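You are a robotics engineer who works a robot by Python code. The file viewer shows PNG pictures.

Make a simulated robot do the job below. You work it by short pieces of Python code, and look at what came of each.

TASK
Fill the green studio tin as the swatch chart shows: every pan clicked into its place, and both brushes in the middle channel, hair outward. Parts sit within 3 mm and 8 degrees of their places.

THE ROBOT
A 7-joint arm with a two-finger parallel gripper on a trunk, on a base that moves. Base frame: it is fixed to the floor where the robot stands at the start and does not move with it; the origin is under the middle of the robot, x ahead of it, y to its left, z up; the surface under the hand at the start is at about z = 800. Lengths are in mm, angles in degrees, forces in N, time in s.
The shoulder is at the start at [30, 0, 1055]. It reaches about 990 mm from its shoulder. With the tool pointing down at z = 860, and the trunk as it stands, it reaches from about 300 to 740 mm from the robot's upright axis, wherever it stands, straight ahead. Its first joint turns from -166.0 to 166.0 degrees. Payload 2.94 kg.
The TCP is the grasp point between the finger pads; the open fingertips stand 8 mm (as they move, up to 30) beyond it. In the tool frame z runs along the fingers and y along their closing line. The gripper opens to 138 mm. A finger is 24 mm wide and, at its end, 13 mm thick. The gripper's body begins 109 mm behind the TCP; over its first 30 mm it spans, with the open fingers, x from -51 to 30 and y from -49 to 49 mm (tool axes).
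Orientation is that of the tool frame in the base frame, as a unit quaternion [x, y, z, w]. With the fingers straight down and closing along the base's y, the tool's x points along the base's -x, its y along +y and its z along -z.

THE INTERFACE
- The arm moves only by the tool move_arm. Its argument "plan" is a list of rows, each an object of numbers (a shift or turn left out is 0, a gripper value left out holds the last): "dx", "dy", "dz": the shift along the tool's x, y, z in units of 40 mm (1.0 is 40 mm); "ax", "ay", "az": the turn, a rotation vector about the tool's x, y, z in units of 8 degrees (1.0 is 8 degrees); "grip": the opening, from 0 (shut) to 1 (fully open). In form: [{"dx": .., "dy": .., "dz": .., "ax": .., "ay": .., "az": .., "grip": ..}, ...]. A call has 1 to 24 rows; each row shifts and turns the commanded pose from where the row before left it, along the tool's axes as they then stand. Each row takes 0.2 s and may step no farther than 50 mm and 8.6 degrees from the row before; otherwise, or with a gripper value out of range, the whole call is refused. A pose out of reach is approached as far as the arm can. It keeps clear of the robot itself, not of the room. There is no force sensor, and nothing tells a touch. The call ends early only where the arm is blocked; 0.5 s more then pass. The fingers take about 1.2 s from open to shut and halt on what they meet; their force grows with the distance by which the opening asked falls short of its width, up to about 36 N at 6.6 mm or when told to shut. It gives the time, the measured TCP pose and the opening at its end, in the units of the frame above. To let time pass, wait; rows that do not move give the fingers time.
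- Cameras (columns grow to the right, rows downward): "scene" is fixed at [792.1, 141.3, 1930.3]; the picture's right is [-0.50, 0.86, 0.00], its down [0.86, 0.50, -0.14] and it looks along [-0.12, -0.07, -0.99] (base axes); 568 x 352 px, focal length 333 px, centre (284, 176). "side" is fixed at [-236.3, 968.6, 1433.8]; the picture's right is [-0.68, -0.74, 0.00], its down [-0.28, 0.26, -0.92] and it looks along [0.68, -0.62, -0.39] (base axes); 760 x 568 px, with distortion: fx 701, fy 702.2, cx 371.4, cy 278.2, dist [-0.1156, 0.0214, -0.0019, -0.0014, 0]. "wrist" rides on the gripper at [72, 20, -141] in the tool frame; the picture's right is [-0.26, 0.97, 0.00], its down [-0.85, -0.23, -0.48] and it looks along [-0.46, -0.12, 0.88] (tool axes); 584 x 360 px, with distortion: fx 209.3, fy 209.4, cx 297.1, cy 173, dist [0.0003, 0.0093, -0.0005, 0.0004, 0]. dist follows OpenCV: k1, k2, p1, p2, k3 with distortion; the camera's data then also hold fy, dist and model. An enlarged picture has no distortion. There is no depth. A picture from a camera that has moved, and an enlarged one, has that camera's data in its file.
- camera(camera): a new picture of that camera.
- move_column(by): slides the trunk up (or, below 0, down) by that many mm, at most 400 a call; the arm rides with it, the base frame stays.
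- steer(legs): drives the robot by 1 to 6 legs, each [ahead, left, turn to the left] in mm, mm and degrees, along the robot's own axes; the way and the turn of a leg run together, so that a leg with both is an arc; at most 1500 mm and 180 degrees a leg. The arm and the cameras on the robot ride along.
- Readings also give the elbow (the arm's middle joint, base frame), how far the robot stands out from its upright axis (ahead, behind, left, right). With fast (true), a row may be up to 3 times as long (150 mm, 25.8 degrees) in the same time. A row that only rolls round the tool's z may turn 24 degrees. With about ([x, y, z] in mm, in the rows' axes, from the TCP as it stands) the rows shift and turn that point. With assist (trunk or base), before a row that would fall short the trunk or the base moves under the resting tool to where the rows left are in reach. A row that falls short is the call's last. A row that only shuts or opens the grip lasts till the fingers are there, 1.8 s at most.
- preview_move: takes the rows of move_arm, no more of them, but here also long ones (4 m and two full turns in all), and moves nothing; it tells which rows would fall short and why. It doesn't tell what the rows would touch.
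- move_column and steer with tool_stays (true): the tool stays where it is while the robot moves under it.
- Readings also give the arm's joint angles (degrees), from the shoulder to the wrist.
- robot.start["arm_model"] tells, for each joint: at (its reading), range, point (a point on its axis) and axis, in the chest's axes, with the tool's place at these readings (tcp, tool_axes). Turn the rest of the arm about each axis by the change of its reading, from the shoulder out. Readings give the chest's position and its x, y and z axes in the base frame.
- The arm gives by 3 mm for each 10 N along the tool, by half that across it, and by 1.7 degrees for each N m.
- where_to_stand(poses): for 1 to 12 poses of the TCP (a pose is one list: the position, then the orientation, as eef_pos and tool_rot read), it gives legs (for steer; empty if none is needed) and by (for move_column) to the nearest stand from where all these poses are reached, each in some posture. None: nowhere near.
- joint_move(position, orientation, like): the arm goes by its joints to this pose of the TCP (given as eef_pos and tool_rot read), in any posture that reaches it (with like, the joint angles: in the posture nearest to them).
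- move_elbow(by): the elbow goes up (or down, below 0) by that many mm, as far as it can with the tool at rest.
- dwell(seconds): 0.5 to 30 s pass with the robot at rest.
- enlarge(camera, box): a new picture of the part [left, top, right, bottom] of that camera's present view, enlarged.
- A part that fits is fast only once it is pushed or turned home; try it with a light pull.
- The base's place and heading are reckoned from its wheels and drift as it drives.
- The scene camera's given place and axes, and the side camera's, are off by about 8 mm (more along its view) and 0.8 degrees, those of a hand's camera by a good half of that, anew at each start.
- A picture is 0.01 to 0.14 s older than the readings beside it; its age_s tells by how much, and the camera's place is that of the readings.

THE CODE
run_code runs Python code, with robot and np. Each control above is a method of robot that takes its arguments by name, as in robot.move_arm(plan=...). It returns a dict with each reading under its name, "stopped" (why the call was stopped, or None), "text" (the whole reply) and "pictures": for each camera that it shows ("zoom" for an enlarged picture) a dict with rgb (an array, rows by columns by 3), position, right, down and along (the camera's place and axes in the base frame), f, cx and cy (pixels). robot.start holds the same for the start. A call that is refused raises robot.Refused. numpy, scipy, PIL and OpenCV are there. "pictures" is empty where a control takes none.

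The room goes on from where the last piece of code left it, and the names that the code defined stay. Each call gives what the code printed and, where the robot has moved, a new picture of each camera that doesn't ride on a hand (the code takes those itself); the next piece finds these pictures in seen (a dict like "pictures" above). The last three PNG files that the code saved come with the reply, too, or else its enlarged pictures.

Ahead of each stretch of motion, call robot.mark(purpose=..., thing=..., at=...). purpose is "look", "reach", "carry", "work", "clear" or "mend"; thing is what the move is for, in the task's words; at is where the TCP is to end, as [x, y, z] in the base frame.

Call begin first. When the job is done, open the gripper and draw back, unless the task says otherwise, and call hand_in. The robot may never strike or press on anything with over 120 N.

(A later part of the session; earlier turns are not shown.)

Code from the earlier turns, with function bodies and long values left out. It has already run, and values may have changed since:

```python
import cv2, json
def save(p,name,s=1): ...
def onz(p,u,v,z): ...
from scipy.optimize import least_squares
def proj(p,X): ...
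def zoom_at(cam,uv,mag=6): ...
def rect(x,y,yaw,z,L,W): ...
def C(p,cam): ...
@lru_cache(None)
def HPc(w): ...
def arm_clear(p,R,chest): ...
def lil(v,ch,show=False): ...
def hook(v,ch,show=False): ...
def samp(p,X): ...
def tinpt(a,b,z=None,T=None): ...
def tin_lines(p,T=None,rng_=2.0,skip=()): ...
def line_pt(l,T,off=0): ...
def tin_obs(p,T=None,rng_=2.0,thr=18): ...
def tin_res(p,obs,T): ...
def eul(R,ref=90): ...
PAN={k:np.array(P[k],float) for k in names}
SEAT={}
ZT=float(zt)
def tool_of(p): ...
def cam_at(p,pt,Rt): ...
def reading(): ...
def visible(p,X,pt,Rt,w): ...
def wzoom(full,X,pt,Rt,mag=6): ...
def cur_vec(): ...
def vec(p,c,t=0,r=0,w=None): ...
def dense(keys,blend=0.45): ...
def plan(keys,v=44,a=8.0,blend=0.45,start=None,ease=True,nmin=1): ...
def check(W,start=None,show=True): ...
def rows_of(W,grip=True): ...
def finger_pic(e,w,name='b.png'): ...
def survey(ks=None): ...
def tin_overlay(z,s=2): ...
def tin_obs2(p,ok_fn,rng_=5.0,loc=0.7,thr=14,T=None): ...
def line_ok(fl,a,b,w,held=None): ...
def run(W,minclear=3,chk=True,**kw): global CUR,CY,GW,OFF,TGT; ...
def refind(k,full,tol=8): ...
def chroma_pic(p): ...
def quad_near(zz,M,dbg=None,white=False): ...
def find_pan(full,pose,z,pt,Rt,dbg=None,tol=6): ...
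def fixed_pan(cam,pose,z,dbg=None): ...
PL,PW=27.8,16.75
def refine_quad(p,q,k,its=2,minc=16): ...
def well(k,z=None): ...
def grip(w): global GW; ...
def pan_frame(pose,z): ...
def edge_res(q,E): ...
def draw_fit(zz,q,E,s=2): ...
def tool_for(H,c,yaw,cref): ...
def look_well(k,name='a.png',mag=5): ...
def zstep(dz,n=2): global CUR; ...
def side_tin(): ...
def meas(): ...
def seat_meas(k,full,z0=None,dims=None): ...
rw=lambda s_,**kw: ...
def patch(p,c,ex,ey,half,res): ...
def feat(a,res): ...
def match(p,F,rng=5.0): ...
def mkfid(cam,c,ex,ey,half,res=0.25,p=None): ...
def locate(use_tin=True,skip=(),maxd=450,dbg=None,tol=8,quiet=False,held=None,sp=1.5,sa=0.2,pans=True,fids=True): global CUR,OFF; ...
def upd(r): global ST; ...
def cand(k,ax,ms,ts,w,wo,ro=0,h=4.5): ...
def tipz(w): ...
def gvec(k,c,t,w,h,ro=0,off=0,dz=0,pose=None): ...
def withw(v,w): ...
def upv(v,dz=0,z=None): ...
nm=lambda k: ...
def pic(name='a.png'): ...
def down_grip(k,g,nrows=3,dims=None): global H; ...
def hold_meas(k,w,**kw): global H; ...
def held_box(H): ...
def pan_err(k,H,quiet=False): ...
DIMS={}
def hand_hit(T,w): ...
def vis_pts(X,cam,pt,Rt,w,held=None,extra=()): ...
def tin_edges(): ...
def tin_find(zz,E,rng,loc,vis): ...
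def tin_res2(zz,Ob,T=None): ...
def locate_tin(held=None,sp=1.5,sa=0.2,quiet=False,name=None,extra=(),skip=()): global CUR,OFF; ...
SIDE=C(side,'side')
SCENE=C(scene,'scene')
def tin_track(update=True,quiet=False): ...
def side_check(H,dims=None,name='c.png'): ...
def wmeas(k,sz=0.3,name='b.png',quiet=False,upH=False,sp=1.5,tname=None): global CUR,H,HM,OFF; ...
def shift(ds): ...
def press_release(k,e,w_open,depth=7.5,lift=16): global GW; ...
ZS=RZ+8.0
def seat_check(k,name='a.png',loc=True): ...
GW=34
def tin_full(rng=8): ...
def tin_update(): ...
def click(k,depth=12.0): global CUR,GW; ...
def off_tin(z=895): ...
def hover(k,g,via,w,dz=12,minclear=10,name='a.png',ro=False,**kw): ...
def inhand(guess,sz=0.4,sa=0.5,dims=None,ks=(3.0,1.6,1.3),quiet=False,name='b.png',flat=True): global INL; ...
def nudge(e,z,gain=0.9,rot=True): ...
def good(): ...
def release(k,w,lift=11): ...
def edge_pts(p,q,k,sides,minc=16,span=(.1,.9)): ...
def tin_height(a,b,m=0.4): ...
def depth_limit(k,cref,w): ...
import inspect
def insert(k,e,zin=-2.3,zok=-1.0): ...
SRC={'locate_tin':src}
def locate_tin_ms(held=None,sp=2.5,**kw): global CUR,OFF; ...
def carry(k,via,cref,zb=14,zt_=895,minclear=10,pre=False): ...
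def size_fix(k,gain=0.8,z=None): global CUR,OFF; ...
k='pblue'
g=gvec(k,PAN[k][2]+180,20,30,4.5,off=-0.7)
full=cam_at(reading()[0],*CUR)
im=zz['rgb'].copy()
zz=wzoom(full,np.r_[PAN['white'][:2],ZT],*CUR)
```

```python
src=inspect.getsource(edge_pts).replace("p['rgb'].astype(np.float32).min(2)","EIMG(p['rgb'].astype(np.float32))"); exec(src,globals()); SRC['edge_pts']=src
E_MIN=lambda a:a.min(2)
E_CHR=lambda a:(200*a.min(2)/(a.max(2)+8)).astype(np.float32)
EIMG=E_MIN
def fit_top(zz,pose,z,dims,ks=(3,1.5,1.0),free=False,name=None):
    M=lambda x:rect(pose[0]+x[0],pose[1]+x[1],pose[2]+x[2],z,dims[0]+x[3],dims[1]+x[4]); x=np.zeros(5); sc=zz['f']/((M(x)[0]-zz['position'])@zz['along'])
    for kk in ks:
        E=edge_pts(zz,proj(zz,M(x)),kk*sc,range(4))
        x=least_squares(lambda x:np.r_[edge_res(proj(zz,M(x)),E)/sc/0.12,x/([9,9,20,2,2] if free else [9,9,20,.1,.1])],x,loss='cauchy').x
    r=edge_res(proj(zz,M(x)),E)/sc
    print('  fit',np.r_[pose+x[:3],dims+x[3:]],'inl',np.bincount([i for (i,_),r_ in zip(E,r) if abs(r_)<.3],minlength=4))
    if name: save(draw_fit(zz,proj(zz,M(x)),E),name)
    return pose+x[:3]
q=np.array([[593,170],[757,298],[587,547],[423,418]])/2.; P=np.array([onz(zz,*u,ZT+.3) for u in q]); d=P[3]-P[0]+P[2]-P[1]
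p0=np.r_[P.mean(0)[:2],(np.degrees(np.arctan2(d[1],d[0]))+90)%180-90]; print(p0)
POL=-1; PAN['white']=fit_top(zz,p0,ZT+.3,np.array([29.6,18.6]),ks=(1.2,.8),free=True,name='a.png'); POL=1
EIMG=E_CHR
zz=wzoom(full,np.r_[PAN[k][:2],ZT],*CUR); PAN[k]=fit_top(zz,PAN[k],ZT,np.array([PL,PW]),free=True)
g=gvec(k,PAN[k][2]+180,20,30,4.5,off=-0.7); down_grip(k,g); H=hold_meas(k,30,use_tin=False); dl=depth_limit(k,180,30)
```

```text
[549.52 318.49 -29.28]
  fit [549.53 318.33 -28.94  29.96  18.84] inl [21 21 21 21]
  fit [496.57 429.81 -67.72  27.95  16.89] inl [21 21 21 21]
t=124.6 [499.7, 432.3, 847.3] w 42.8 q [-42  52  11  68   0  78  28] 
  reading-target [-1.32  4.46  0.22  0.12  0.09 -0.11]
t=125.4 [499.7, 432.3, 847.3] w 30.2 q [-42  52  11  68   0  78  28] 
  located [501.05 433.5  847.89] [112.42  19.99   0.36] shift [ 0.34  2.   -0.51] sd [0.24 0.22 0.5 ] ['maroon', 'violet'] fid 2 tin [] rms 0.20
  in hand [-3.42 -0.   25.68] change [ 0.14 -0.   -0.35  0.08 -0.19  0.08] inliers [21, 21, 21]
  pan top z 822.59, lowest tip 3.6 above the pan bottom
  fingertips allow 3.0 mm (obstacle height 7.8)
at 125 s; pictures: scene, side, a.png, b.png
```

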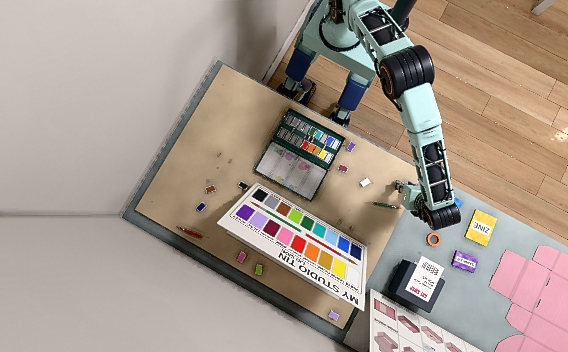

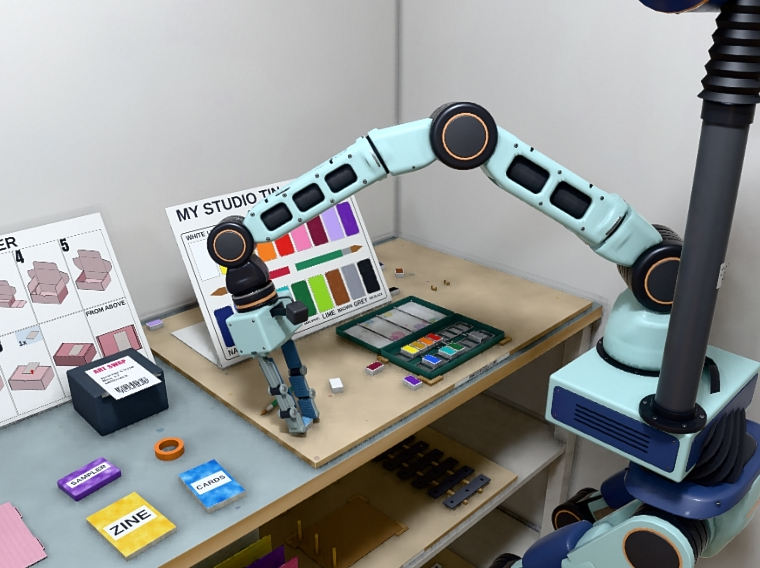

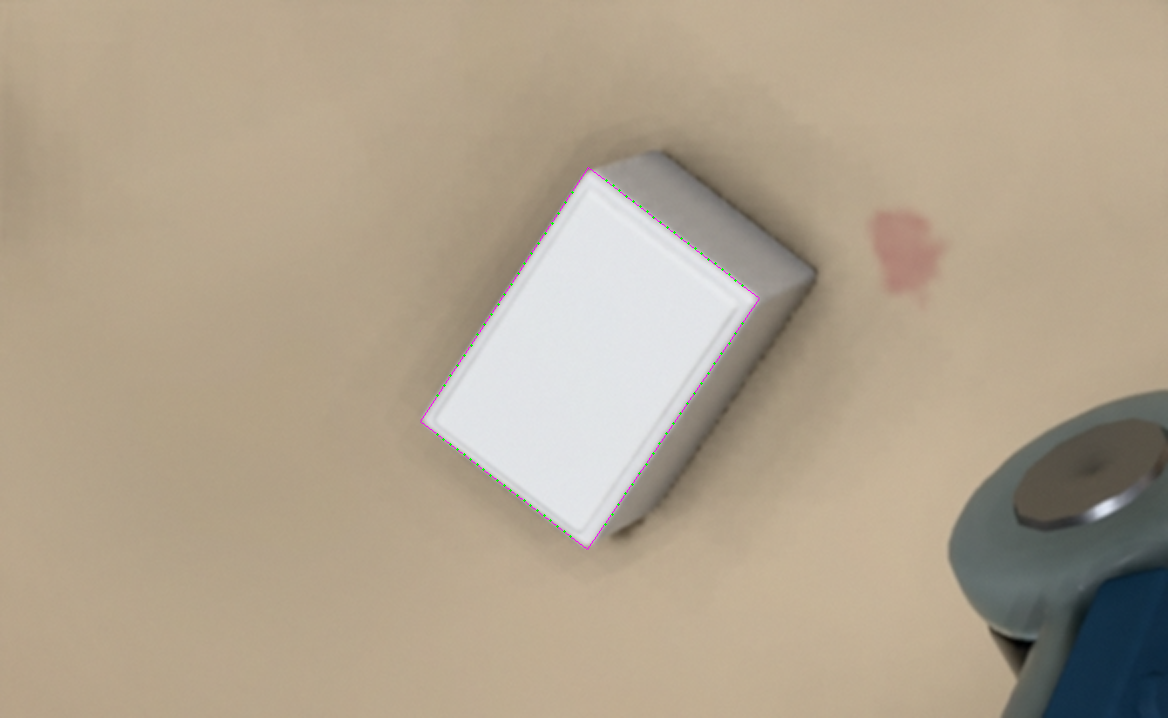

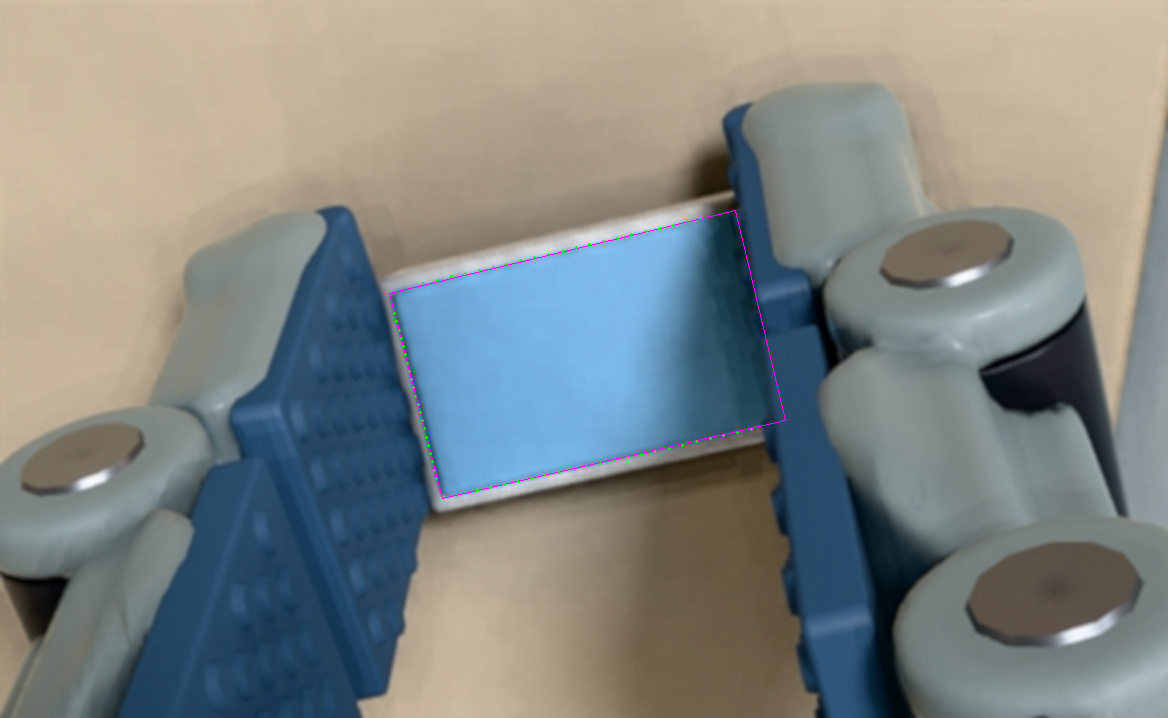

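```python
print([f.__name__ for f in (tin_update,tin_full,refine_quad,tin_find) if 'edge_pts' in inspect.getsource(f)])
e=carry(k,[upv(cur_vec(),30),vec([495,290,900],148,20)],180)
```

```text
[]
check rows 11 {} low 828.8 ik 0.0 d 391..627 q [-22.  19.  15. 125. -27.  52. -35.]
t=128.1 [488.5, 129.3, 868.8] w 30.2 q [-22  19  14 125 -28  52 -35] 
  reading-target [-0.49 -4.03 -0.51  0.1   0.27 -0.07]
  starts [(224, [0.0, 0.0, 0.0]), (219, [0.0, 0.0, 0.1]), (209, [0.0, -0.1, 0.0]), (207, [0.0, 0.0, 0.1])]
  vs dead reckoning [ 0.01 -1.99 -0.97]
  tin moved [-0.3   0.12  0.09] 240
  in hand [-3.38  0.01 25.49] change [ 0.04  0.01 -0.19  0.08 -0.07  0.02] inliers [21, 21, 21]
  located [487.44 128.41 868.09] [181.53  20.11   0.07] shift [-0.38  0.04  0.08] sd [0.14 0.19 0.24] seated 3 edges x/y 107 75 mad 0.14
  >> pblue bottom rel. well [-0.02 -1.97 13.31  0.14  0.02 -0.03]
at 128 s; pictures: scene, side, b.png
```

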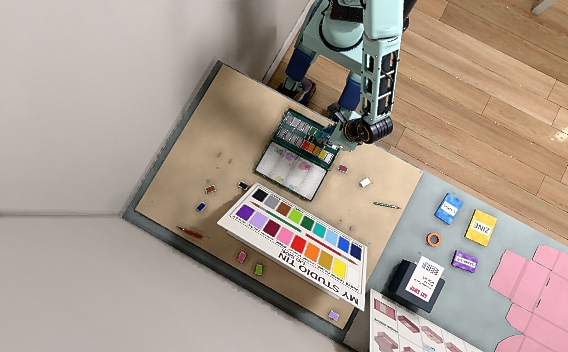

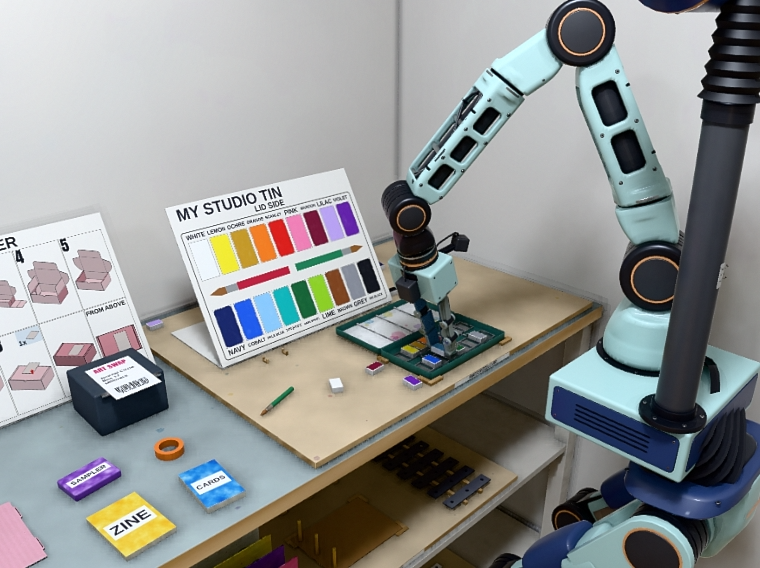

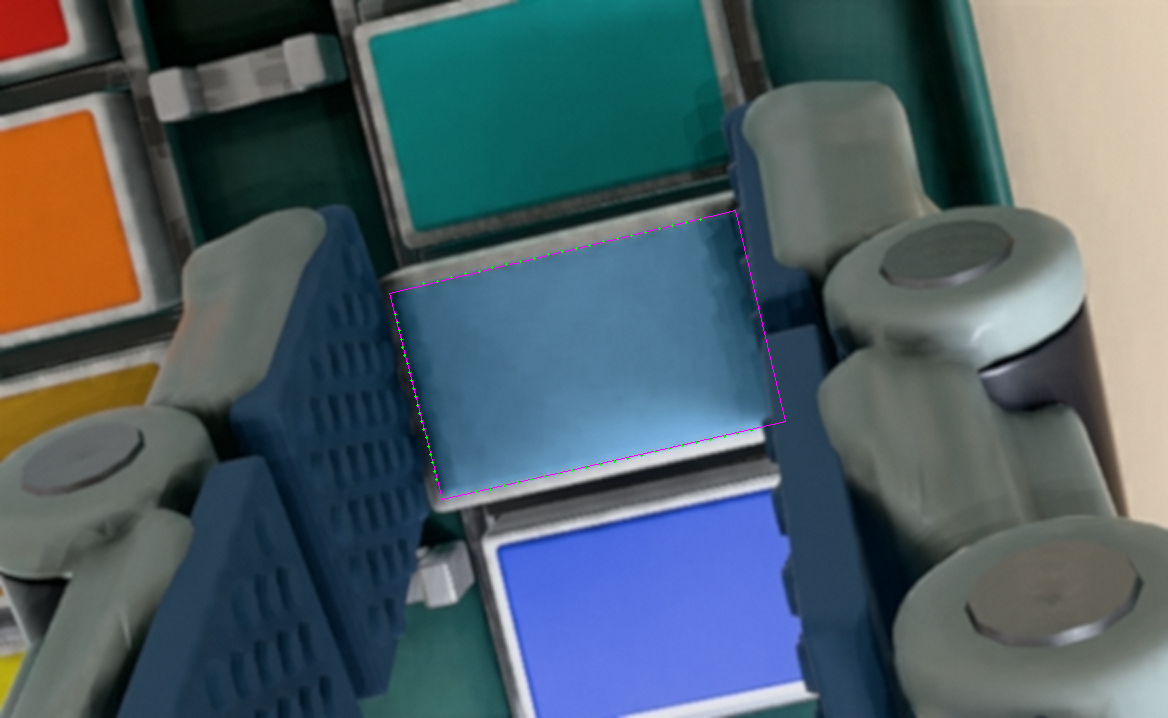

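```python
dl=depth_limit(k,180,30); e=insert(k,e,zin=max(-2.3,-dl+0.1)); print(e)
if e[2]<-0.8 and np.abs(e[:2]).max()<0.7:
    release(k,35,lift=10); click(k)
```

```text
fingertips allow 2.6 mm (obstacle height 7.8)
t=128.9 [489.1, 130.6, 857.7] w 30.2 q [-23  21  14 125 -29  51 -33] 
  reading-target [-0.55  0.02  0.34  0.   -0.05  0.  ]
  >> pblue bottom rel. well [ 0.82 -0.32  2.28  0.03 -0.01 -0.1 ]
t=129.6 [485.9, 129.3, 858.2] w 30.2 q [-23  21  14 125 -29  51 -33] 
  reading-target [-0.62  0.01  0.71 -0.1  -0.03  0.06]
  >> pblue bottom rel. well [-1.18 -0.17  2.22  0.03 -0.04 -0.13]
t=130.4 [489.5, 129.7, 856.7] w 30.2 q [-23  21  14 125 -29  50 -33] 
  reading-target [ 0.96 -2.37 -0.32  0.01  0.03 -0.05]
  >> pblue bottom rel. well [ 0.35 -0.52  1.25  0.02 -0.01 -0.15]
t=131.1 [487.7, 131.8, 855.5] w 30.2 q [-23  21  14 125 -29  50 -33] 
  reading-target [ 0.01  2.28  3.79 -0.12  0.09  0.19]
  >> pblue bottom rel. well [ 0.12  0.59  0.64 -0.   -0.01 -0.05]
t=131.7 [487.7, 131.5, 854.5] w 30.2 q [-23  21  14 125 -29  50 -33] 
  tin moved [-0.03  0.28 -0.07] 231
  >> pblue bottom rel. well [ 0.09  0.27 -1.75  0.08  0.1  -0.13]
[ 0.09  0.27 -1.75  0.08  0.1  -0.13]
t=132.5 [487.1, 130.9, 853.3] w 34.9 q [-23  22  14 125 -29  50 -33] 
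t=133.3 [488.2, 130.3, 864.1] w 34.9 q [-23  20  14 124 -28  51 -34] 
  tin moved [-0.28  0.09  0.02] 238
  located [488.06 130.99 861.88] [181.36  20.08   0.05] shift [-0.05 -0.34 -0.  ] sd [0.13 0.17 0.24] seated 3 edges x/y 117 77 mad 0.14
  SEAT pblue [('wrist', array([-0.9 , -0.72, -0.01])), ('side', array([-0.26,  0.88,  0.11])), ('scene', array([0.13, 0.46, 0.12]))]
t=134.5 [487.9, 124.8, 857.9] w 0.2 q [-22  21  14 125 -29  50 -33] 
  pressed; reading above contact by 0.0
at 135 s; pictures: scene, side, b.png, a.png
```

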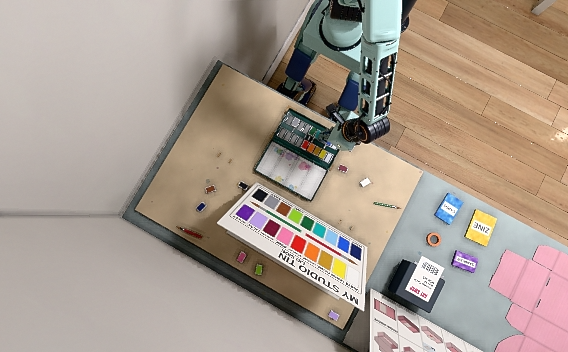

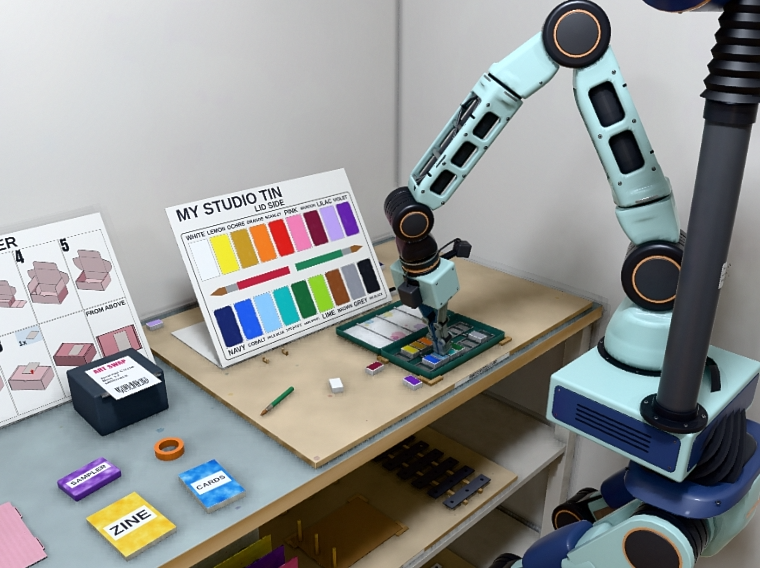

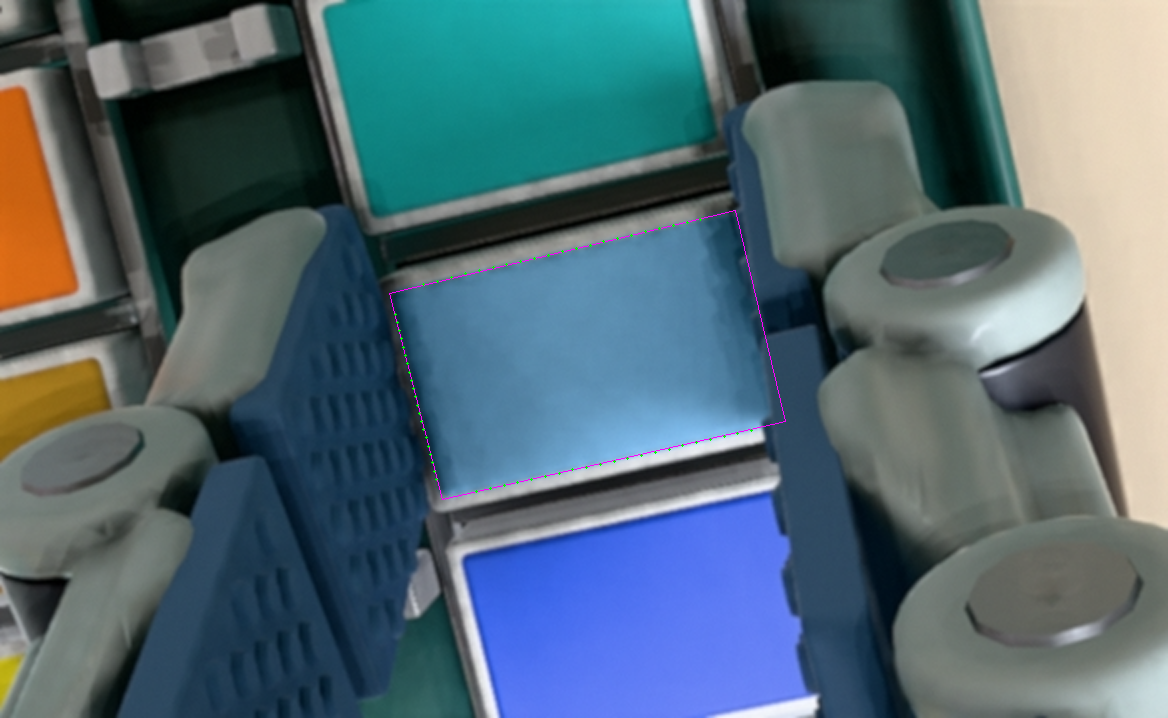

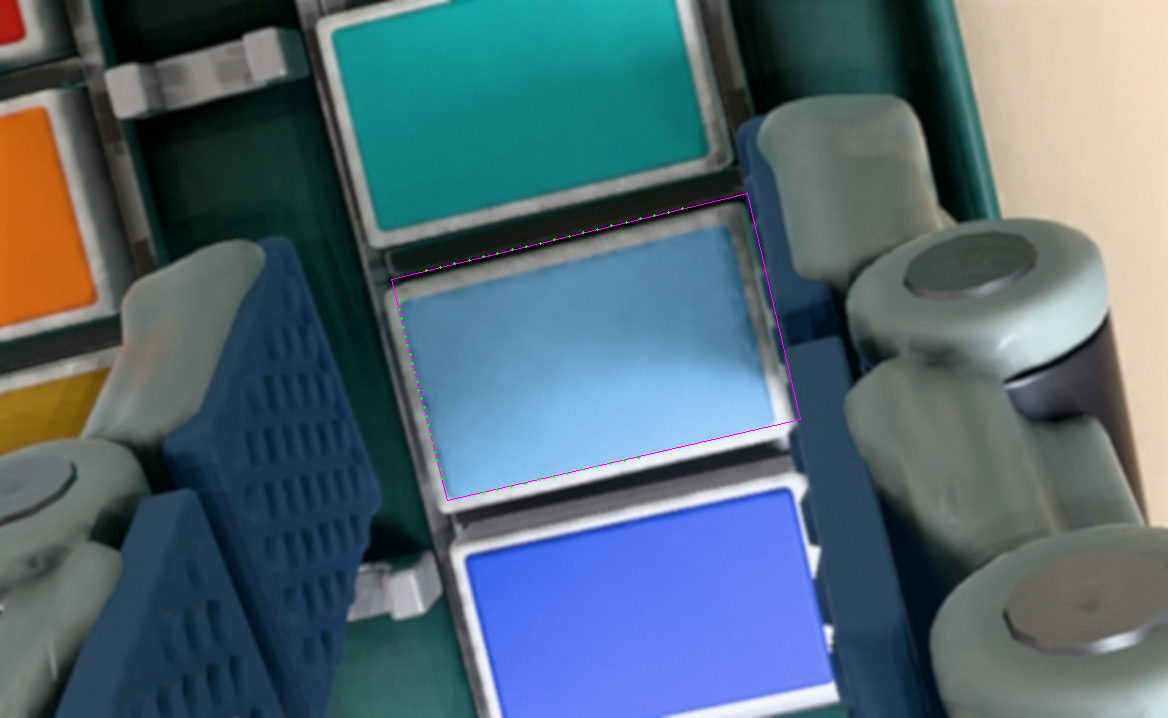

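```python
EIMG=E_MIN; DIMS['white']=(29.9,18.85)
def hover(k,g,via,w,dz=12,minclear=10,name='a.png',sp=3,**kw):
    global POL
    robot.mark(purpose='reach',thing=nm(k),at=list(g[:3]))
    via=[v.copy() for v in via]; via[min(1,len(via)-1)][6]=w
    W=plan(via+[upv(g,dz)])
    if GW==0: W=np.vstack([upv(cur_vec(),9),upv(cur_vec(),20),plan(via+[upv(g,dz)],start=upv(cur_vec(),20))])
    run(W,minclear=minclear); return look_pan(k,name,sp=sp,**kw)
def look_pan(k,name='a.png',sp=3,**kw):
    global POL
    full=locate(use_tin=False,sp=sp,**kw)
    if k=='white':
        POL=-1; PAN[k]=fit_top(wzoom(full,np.r_[PAN[k][:2],ZT],*CUR),PAN[k],ZT+.3,np.array(DIMS[k]),ks=(3,1.2,.8),free=True,name=name); POL=1
        return full
    new=refind(k,full)
    if name: save(full,name,1.6)
    assert new is not None
    PAN[k]=new; return full
k='white'
g=gvec(k,PAN[k][2]+180,0,30,5.2,off=-3.5); print(g)
hover(k,g,[off_tin(),vec([525,240,895],163,8),upv(g,42)],43); print(PAN[k])
```

```text
[551.22 321.39 846.69 151.06   0.     0.      nan]
check rows 9 {} low 819.4 ik 0.0 d 385..505 q [-28.  32.  15. 101. -11.  48. -12.]
t=136.9 [554.3, 321.7, 861.3] w 43.3 q [-28  32  15 101 -11  48 -12] 
  reading-target [ 4.26 -0.91  0.62 -0.21 -0.23  0.01]
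  located [554.14 321.01 859.5 ] [150.99  -0.02   0.35] shift [ 2.92 -0.38  0.8 ] sd [0.14 0.15 0.14] ['maroon'] fid 4 tin [] rms 0.12
  fit [549.47 317.65 -29.3   30.57  19.06] inl [21 21 19 18]
[549.47 317.65 -29.3 ]
at 137 s; pictures: scene, side, a.png
```

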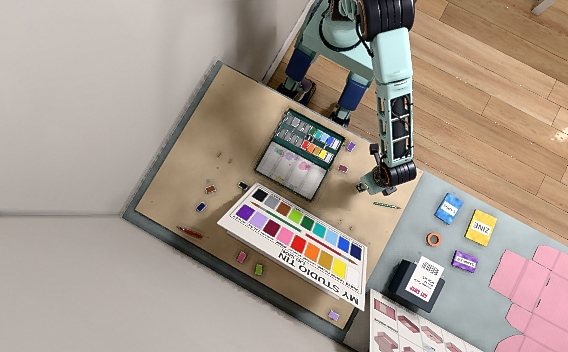

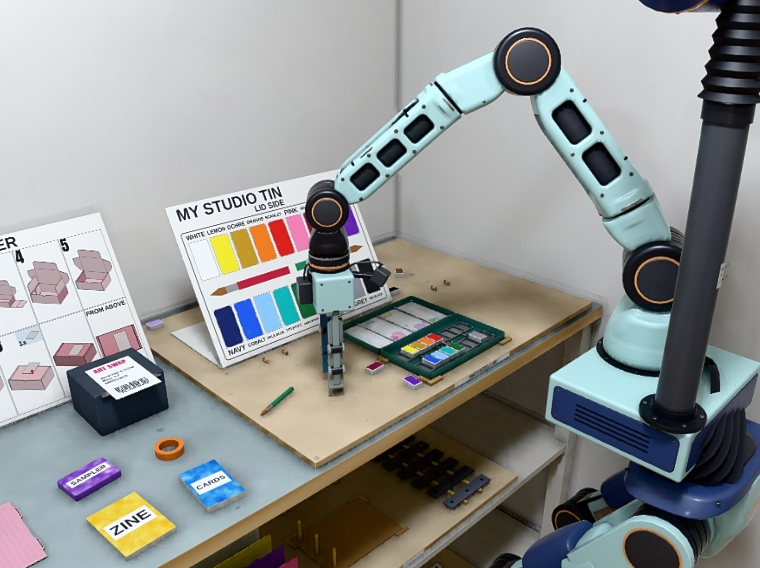

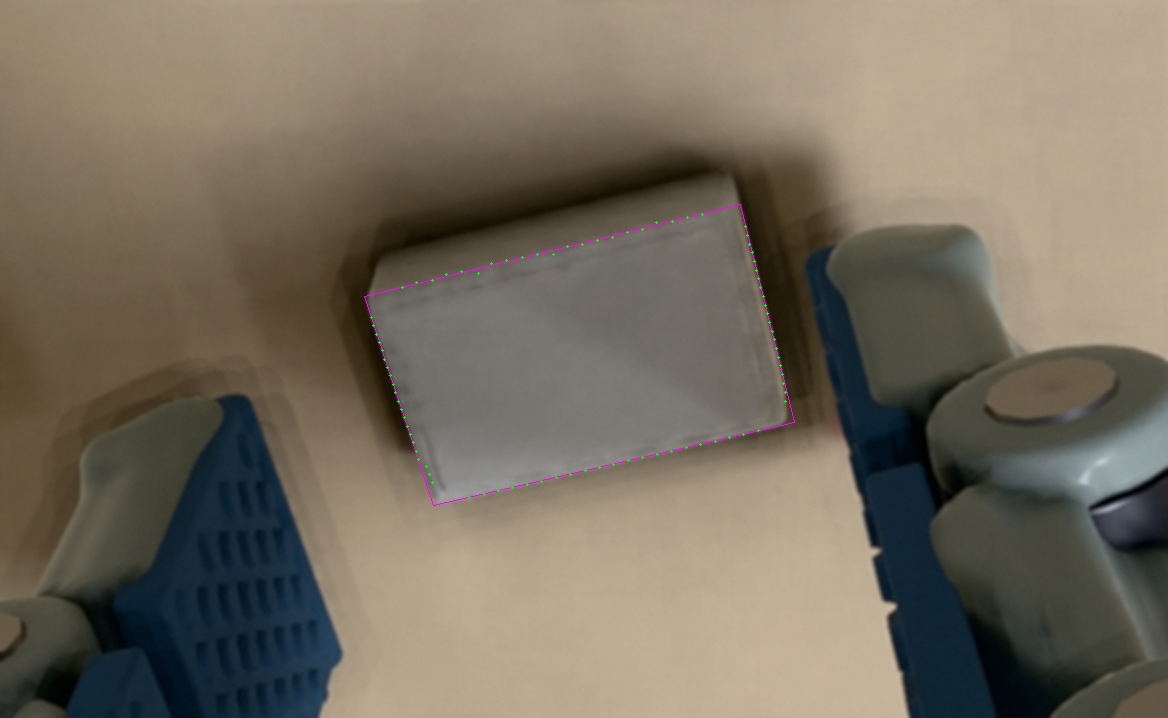

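```python
DIMS['white']=(30.1,19.0)
src=inspect.getsource(hold_meas).replace("sz=0.4);","sz=0.4,dims=DIMS.get(k),ks=KS);"); exec(src,globals()); SRC['hold_meas']=src
KS=(2.0,1.2,0.9); POL=-1
g=gvec(k,PAN[k][2]+180,0,30,5.2,off=-3.5); down_grip(k,g); H=hold_meas(k,30,use_tin=False); dl=depth_limit(k,180,30)
```

```text
t=137.7 [548.7, 320.2, 847.4] w 43.3 q [-29  33  15 102 -12  46 -11] 
  reading-target [-2.25 -0.44 -0.61  0.07  0.12  0.1 ]
t=138.5 [548.7, 320.0, 847.5] w 30.0 q [-29  33  15 102 -12  46 -11] 
  located [549.05 321.32 845.82] [151.05  -0.02   0.39] shift [-2.16  0.82 -0.98] sd [0.13 0.14 0.16] ['maroon'] fid 3 tin [] rms 0.06
  in hand [ 3.27  0.19 23.71] change [ 0.25  0.19  0.09  0.31 -0.19  0.05] inliers [21, 19, 7]
  pan top z 822.11, lowest tip 4.3 above the pan bottom
  fingertips allow 4.3 mm (obstacle height 0.0)
at 139 s; pictures: scene, side, b.png
```

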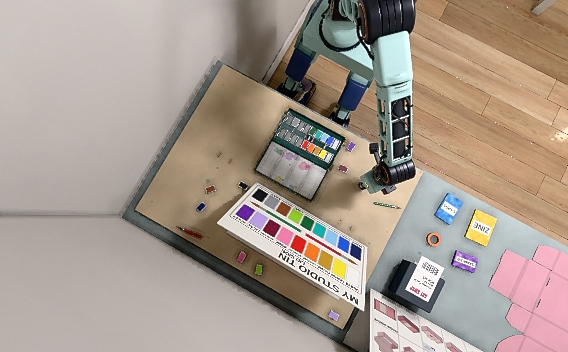

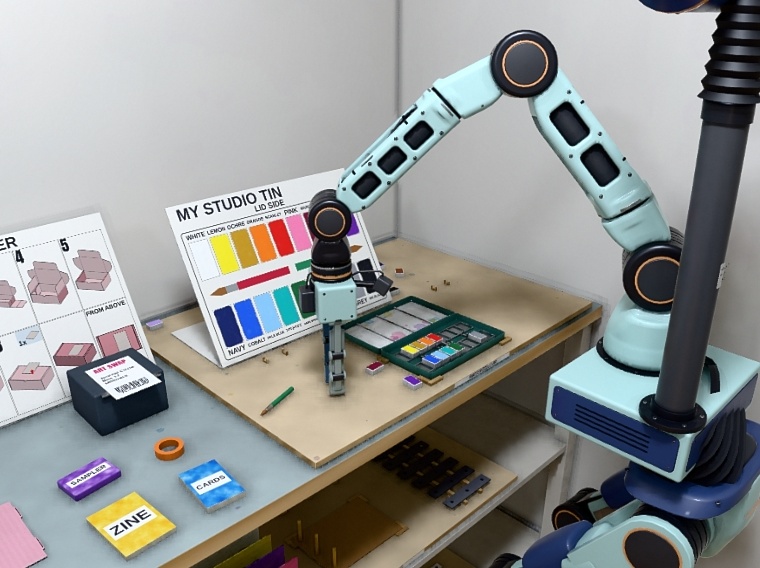

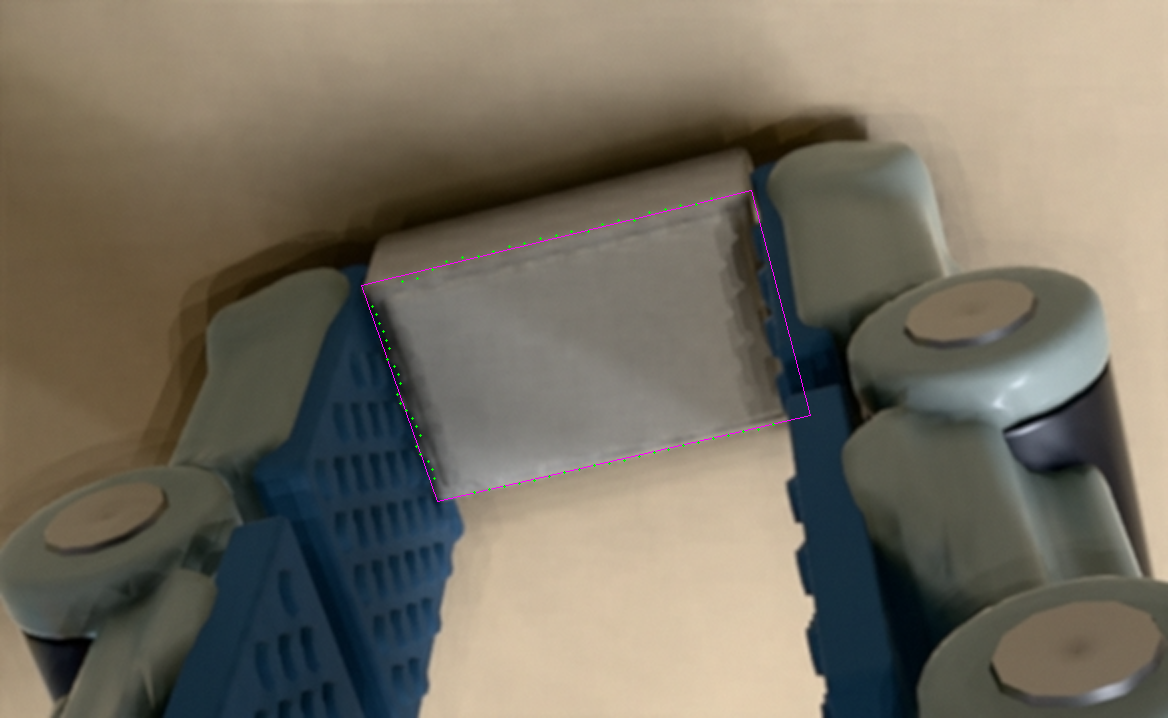

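```python
H=(np.array([H[0][0],0.05,H[0][2]]),H[1]); inhand_real=inhand
def inhand_fixed(guess,name='b.png',dims=None,**kw):
    global INL
    INL=[21,21,21]; full=cam_at(reading()[0],*CUR); M=(rect(0,0,0,0,*(dims or (PL,PW)))@guess[1].T+guess[0])@CUR[1].T+CUR[0]
    zz=wzoom(full,M.mean(0),*CUR)
    if name: save(draw_fit(zz,proj(zz,M),[]),name)
    return guess
inhand=inhand_fixed
e=carry(k,[upv(cur_vec(),32),vec([545,240,892],167,0)],180,zt_=890)
```

```text
check rows 6 {} low 829.9 ik 0.0 d 413..498 q [ -7.  20.  21. 120. -11.  41. -56.]
t=140.2 [536.1, 174.1, 869.0] w 30.0 q [ -7  20  21 120 -11  42 -56] 
  reading-target [-3.11  0.05  1.01 -0.13 -0.04 -0.35]
  starts [(229, [0.0, 0.0, 0.0]), (228, [-0.0, 0.0, 0.0]), (227, [-0.2, -0.0, 0.2]), (226, [-0.0, -0.0, -0.0])]
  vs dead reckoning [-1.   -1.1   0.56]
  located [537.5  172.88 867.85] [181.18   0.27  -0.68] shift [ 0.01  0.05 -0.07] sd [0.18 0.17 0.27] seated 8 edges x/y 90 26 mad 0.06
  >> white bottom rel. well [-1.52 -1.1  14.49 -0.16  0.89  0.  ]
at 140 s; pictures: scene, side, b.png
```

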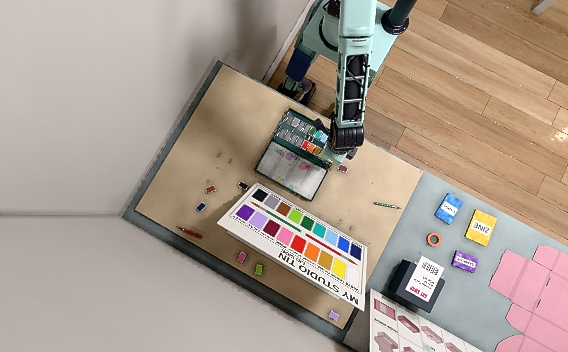

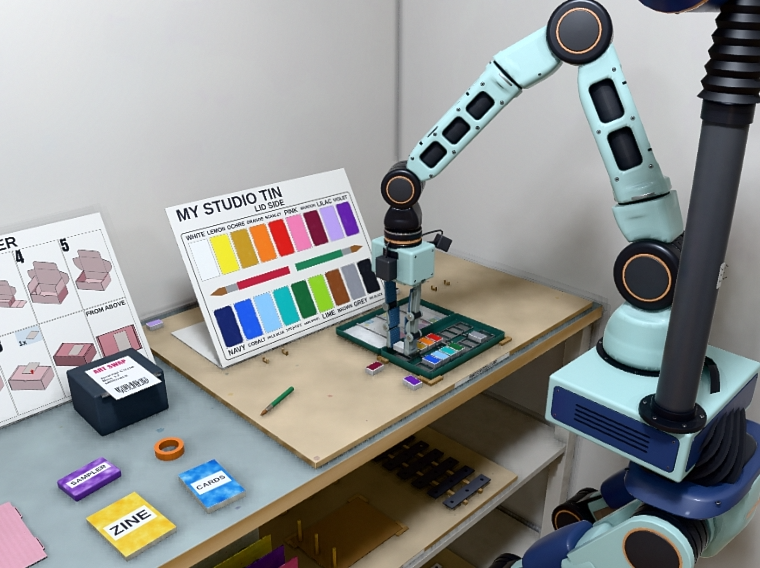

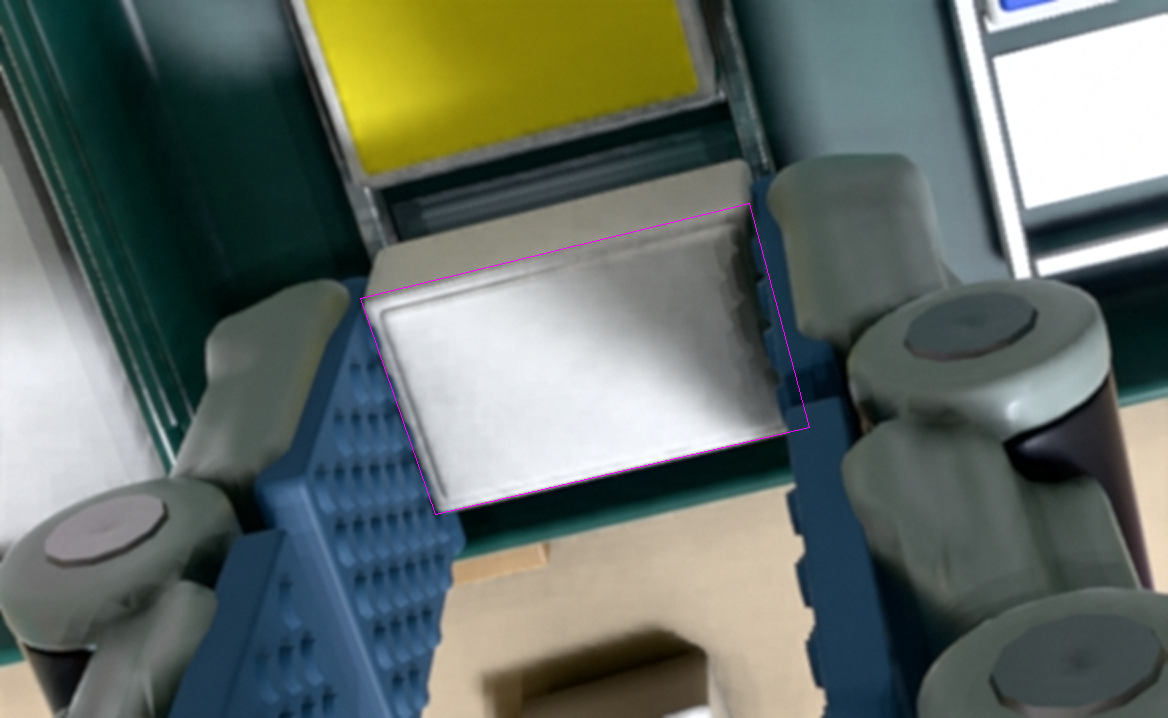

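```python
def insert(k,e,zin=-2.3,zok=-0.8):
    good(); prev=None
    for i in range(4):
        if e[2]<2.9 and np.abs(e[:2]).max()<0.9 and abs(e[3])<0.7: break
        assert i==0 or np.abs(e[:2]).max()<4
        nudge(e,1.5 if i==0 else min(max(e[2],1.0),1.3),gain=0.95); e=wmeas(k,quiet=True); good()
    assert np.abs(e[:2]).max()<1.1
    nudge(e,zin,gain=0.9,rot=False); e=wmeas(k,quiet=True); good()
    for i in range(2):
        if e[2]<zok: break
        d=-1.5*e[:2]; d*=min(1,1.3/np.abs(d).max())
        shift([(d[0]*.6,d[1]*.6,0.6),(d[0]*.4,d[1]*.4,-1.1)]); e=wmeas(k,quiet=True,sp=2); good()
    return e
e=insert(k,e,zin=-2.4); print(e)
```

```text
t=141.1 [538.0, 174.2, 856.0] w 30.0 q [ -8  22  21 120 -12  40 -55] 
  reading-target [ 1.11 -0.7  -2.06 -0.01 -0.02  0.2 ]
  >> white bottom rel. well [ 0.45 -0.18  1.22 -0.19  0.89  0.04]
t=142.0 [538.8, 174.5, 852.6] w 30.0 q [ -8  22  20 120 -13  39 -55] 
  reading-target [ 0.09  0.1   0.37 -0.04  0.01 -0.17]
  >> white bottom rel. well [-0.02 -0.42 -2.85 -0.21  0.91  0.07]
[-0.02 -0.42 -2.85 -0.21  0.91  0.07]
at 142 s; pictures: scene, side, b.png
```

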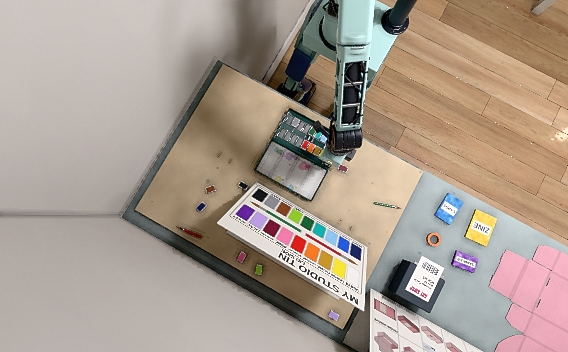

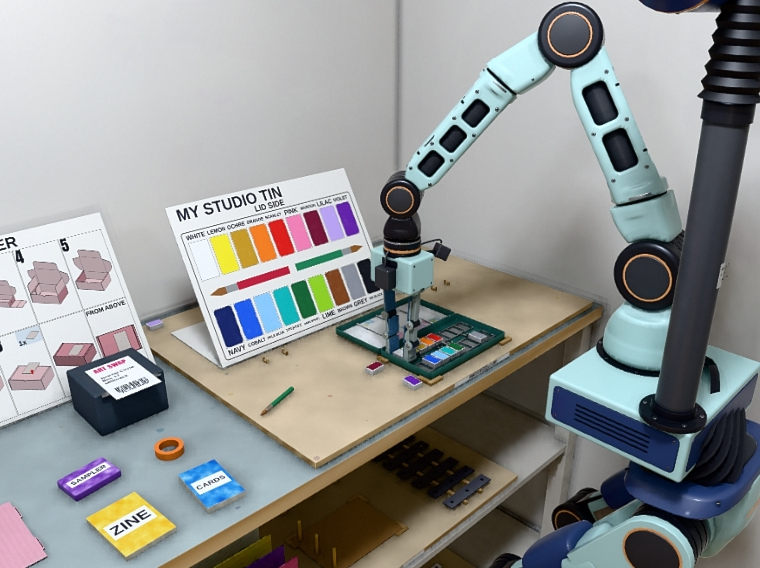

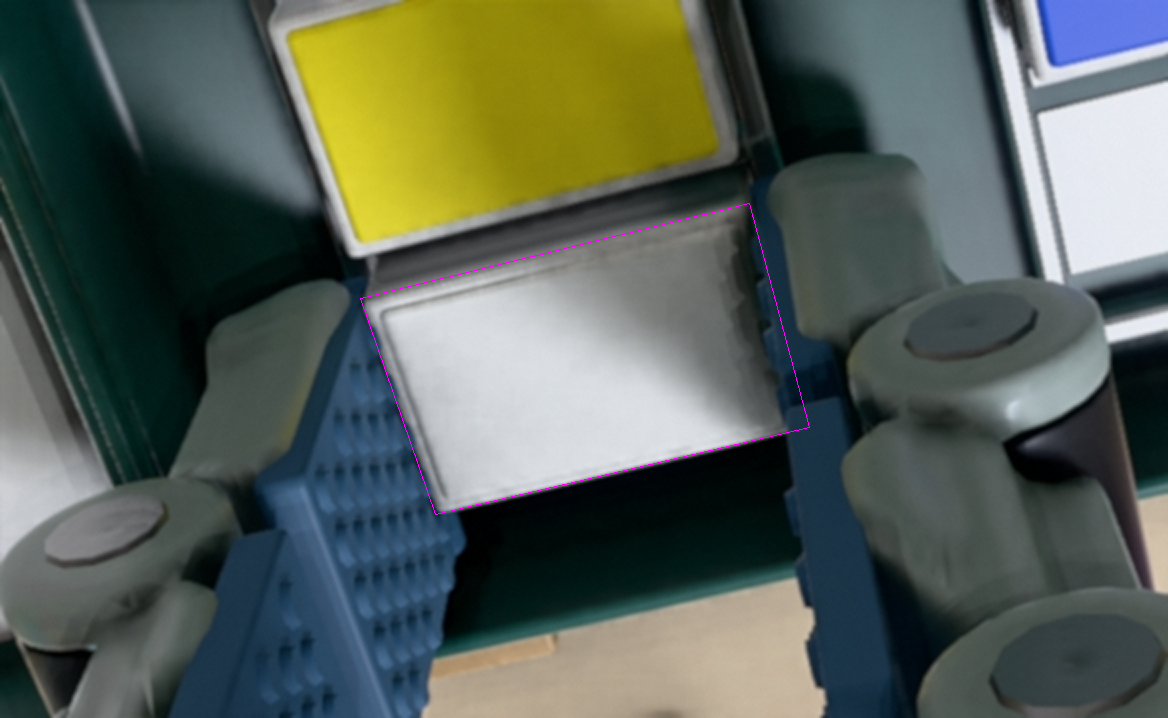

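```python
try:
    release(k,35,lift=12)
except AssertionError as ex: print('check:',ex)
else: click(k)
inhand=inhand_real; POL=1; KS=(3.0,1.6,1.3)
```

```text
t=142.7 [538.8, 174.5, 852.7] w 34.8 q [ -8  22  20 120 -13  39 -55] 
t=143.6 [538.4, 174.3, 863.2] w 34.8 q [ -7  21  21 120 -12  41 -55] 
  tin moved [ 0.2   0.15 -0.1 ] 208
  located [536.64 174.05 863.9 ] [181.06   0.34   1.33] shift [-2.45  1.35  2.05] sd [0.25 0.14 0.26] seated 8 edges x/y 93 23 mad 0.11
  SEAT white [('wrist', array([0.15, 0.18, 1.55])), ('side', array([-0.82,  1.01,  0.31]))]
check: not seated
at 144 s; pictures: scene, side, a.png
```

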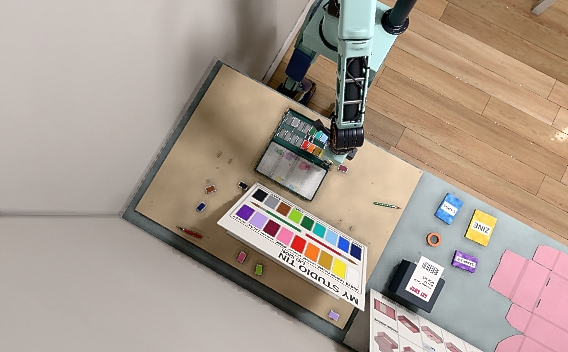

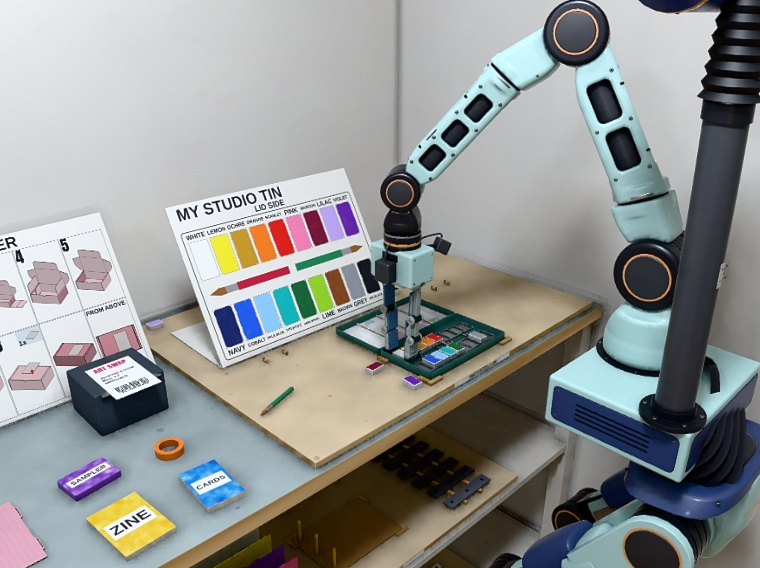

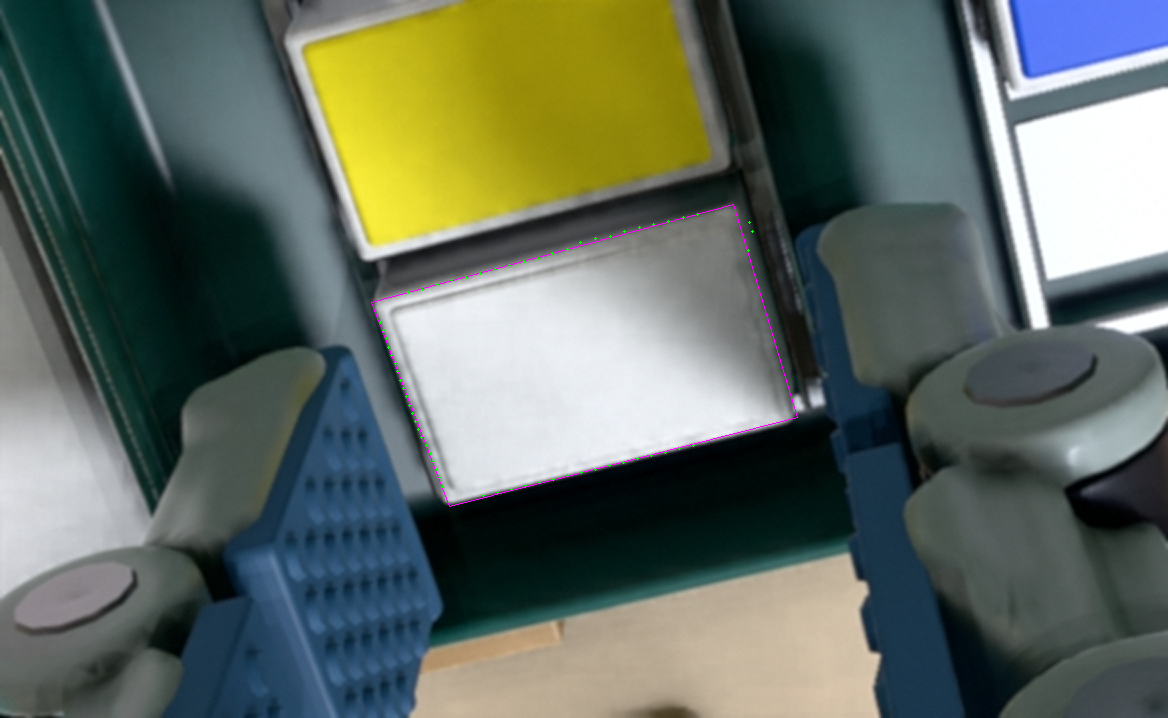

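```python
def side_view(X,mag=10,name='a.png',cam='side',outl=True,sc=1.4):
    z=C(zoom_at(cam,proj(SIDE if cam=='side' else SCENE,X)[0],mag),cam); im=cv2.resize(z['rgb'],None,fx=sc,fy=sc,interpolation=cv2.INTER_CUBIC)
    if outl:
        for p_,z_ in list(SEAT.values())+[(v,ZT) for v in PAN.values()]:
            q=(proj(z,rect(*p_,z_,PL,PW))+.5)*sc-.5
            if np.abs(q).max()<3000: cv2.polylines(im,[np.round(q*16).astype(np.int32)],True,(255,0,255),1,cv2.LINE_AA,4)
    save(im,name); return z
side_view(well(k,ZS));
```

```text
at 144 s; pictures: a.png
```

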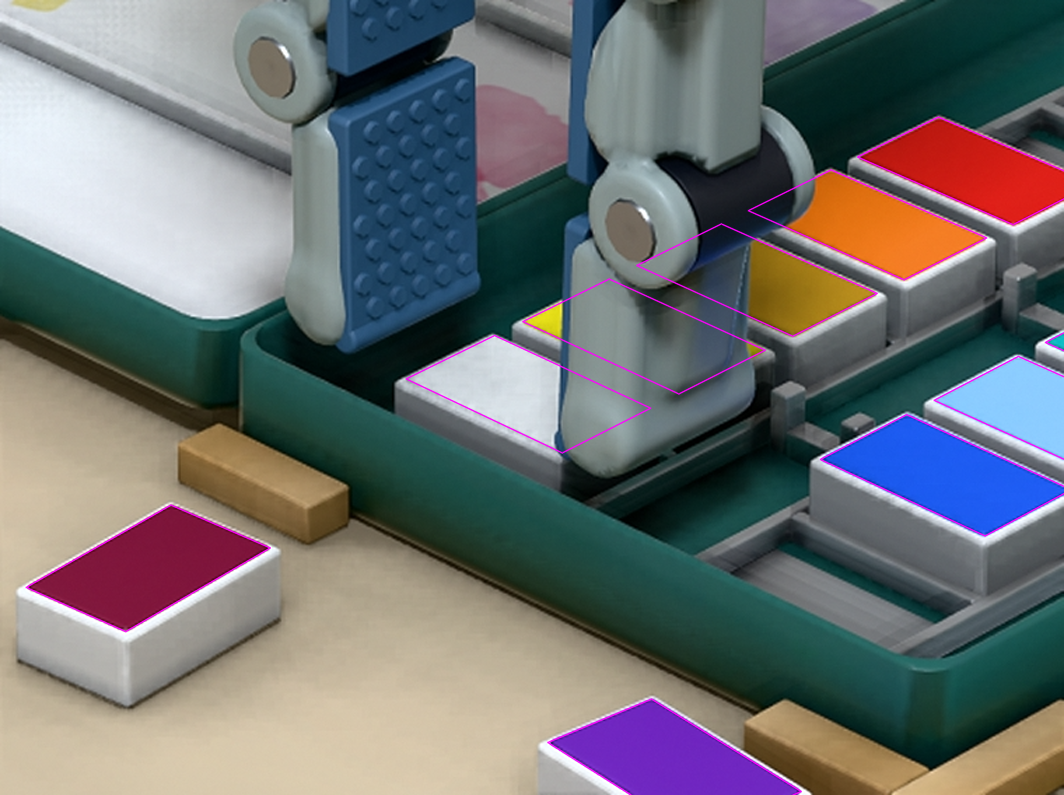

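```python
click(k)
k='brown'; print(PAN[k])
g=gvec(k,PAN[k][2],20,30,4.5,off=-0.5); print(g)
via=[off_tin(),vec([590,50,905],115,6),vec([660,-70,905],50,12),vec([745,-125,900],-5,17),upv(g,42)]
v2=[v.copy() for v in via]; v2[1][6]=43
W=plan(v2+[upv(g,12)],start=upv(cur_vec(),20)); print(check(W))
```

```text
t=144.8 [538.7, 170.2, 856.2] w 0.0 q [ -7  22  20 120 -13  39 -55] 
  pressed; reading above contact by 2.1
[ 829.39 -116.39  -40.56]
[ 826.66 -119.58  848.29  -40.56   20.      0.       nan]
check rows 30 {} low 827.8 ik 0.0 d 416..639 q [  8.  53. -19.  64.  39.  62.  94.]
75.8
at 145 s; pictures: scene, side
```

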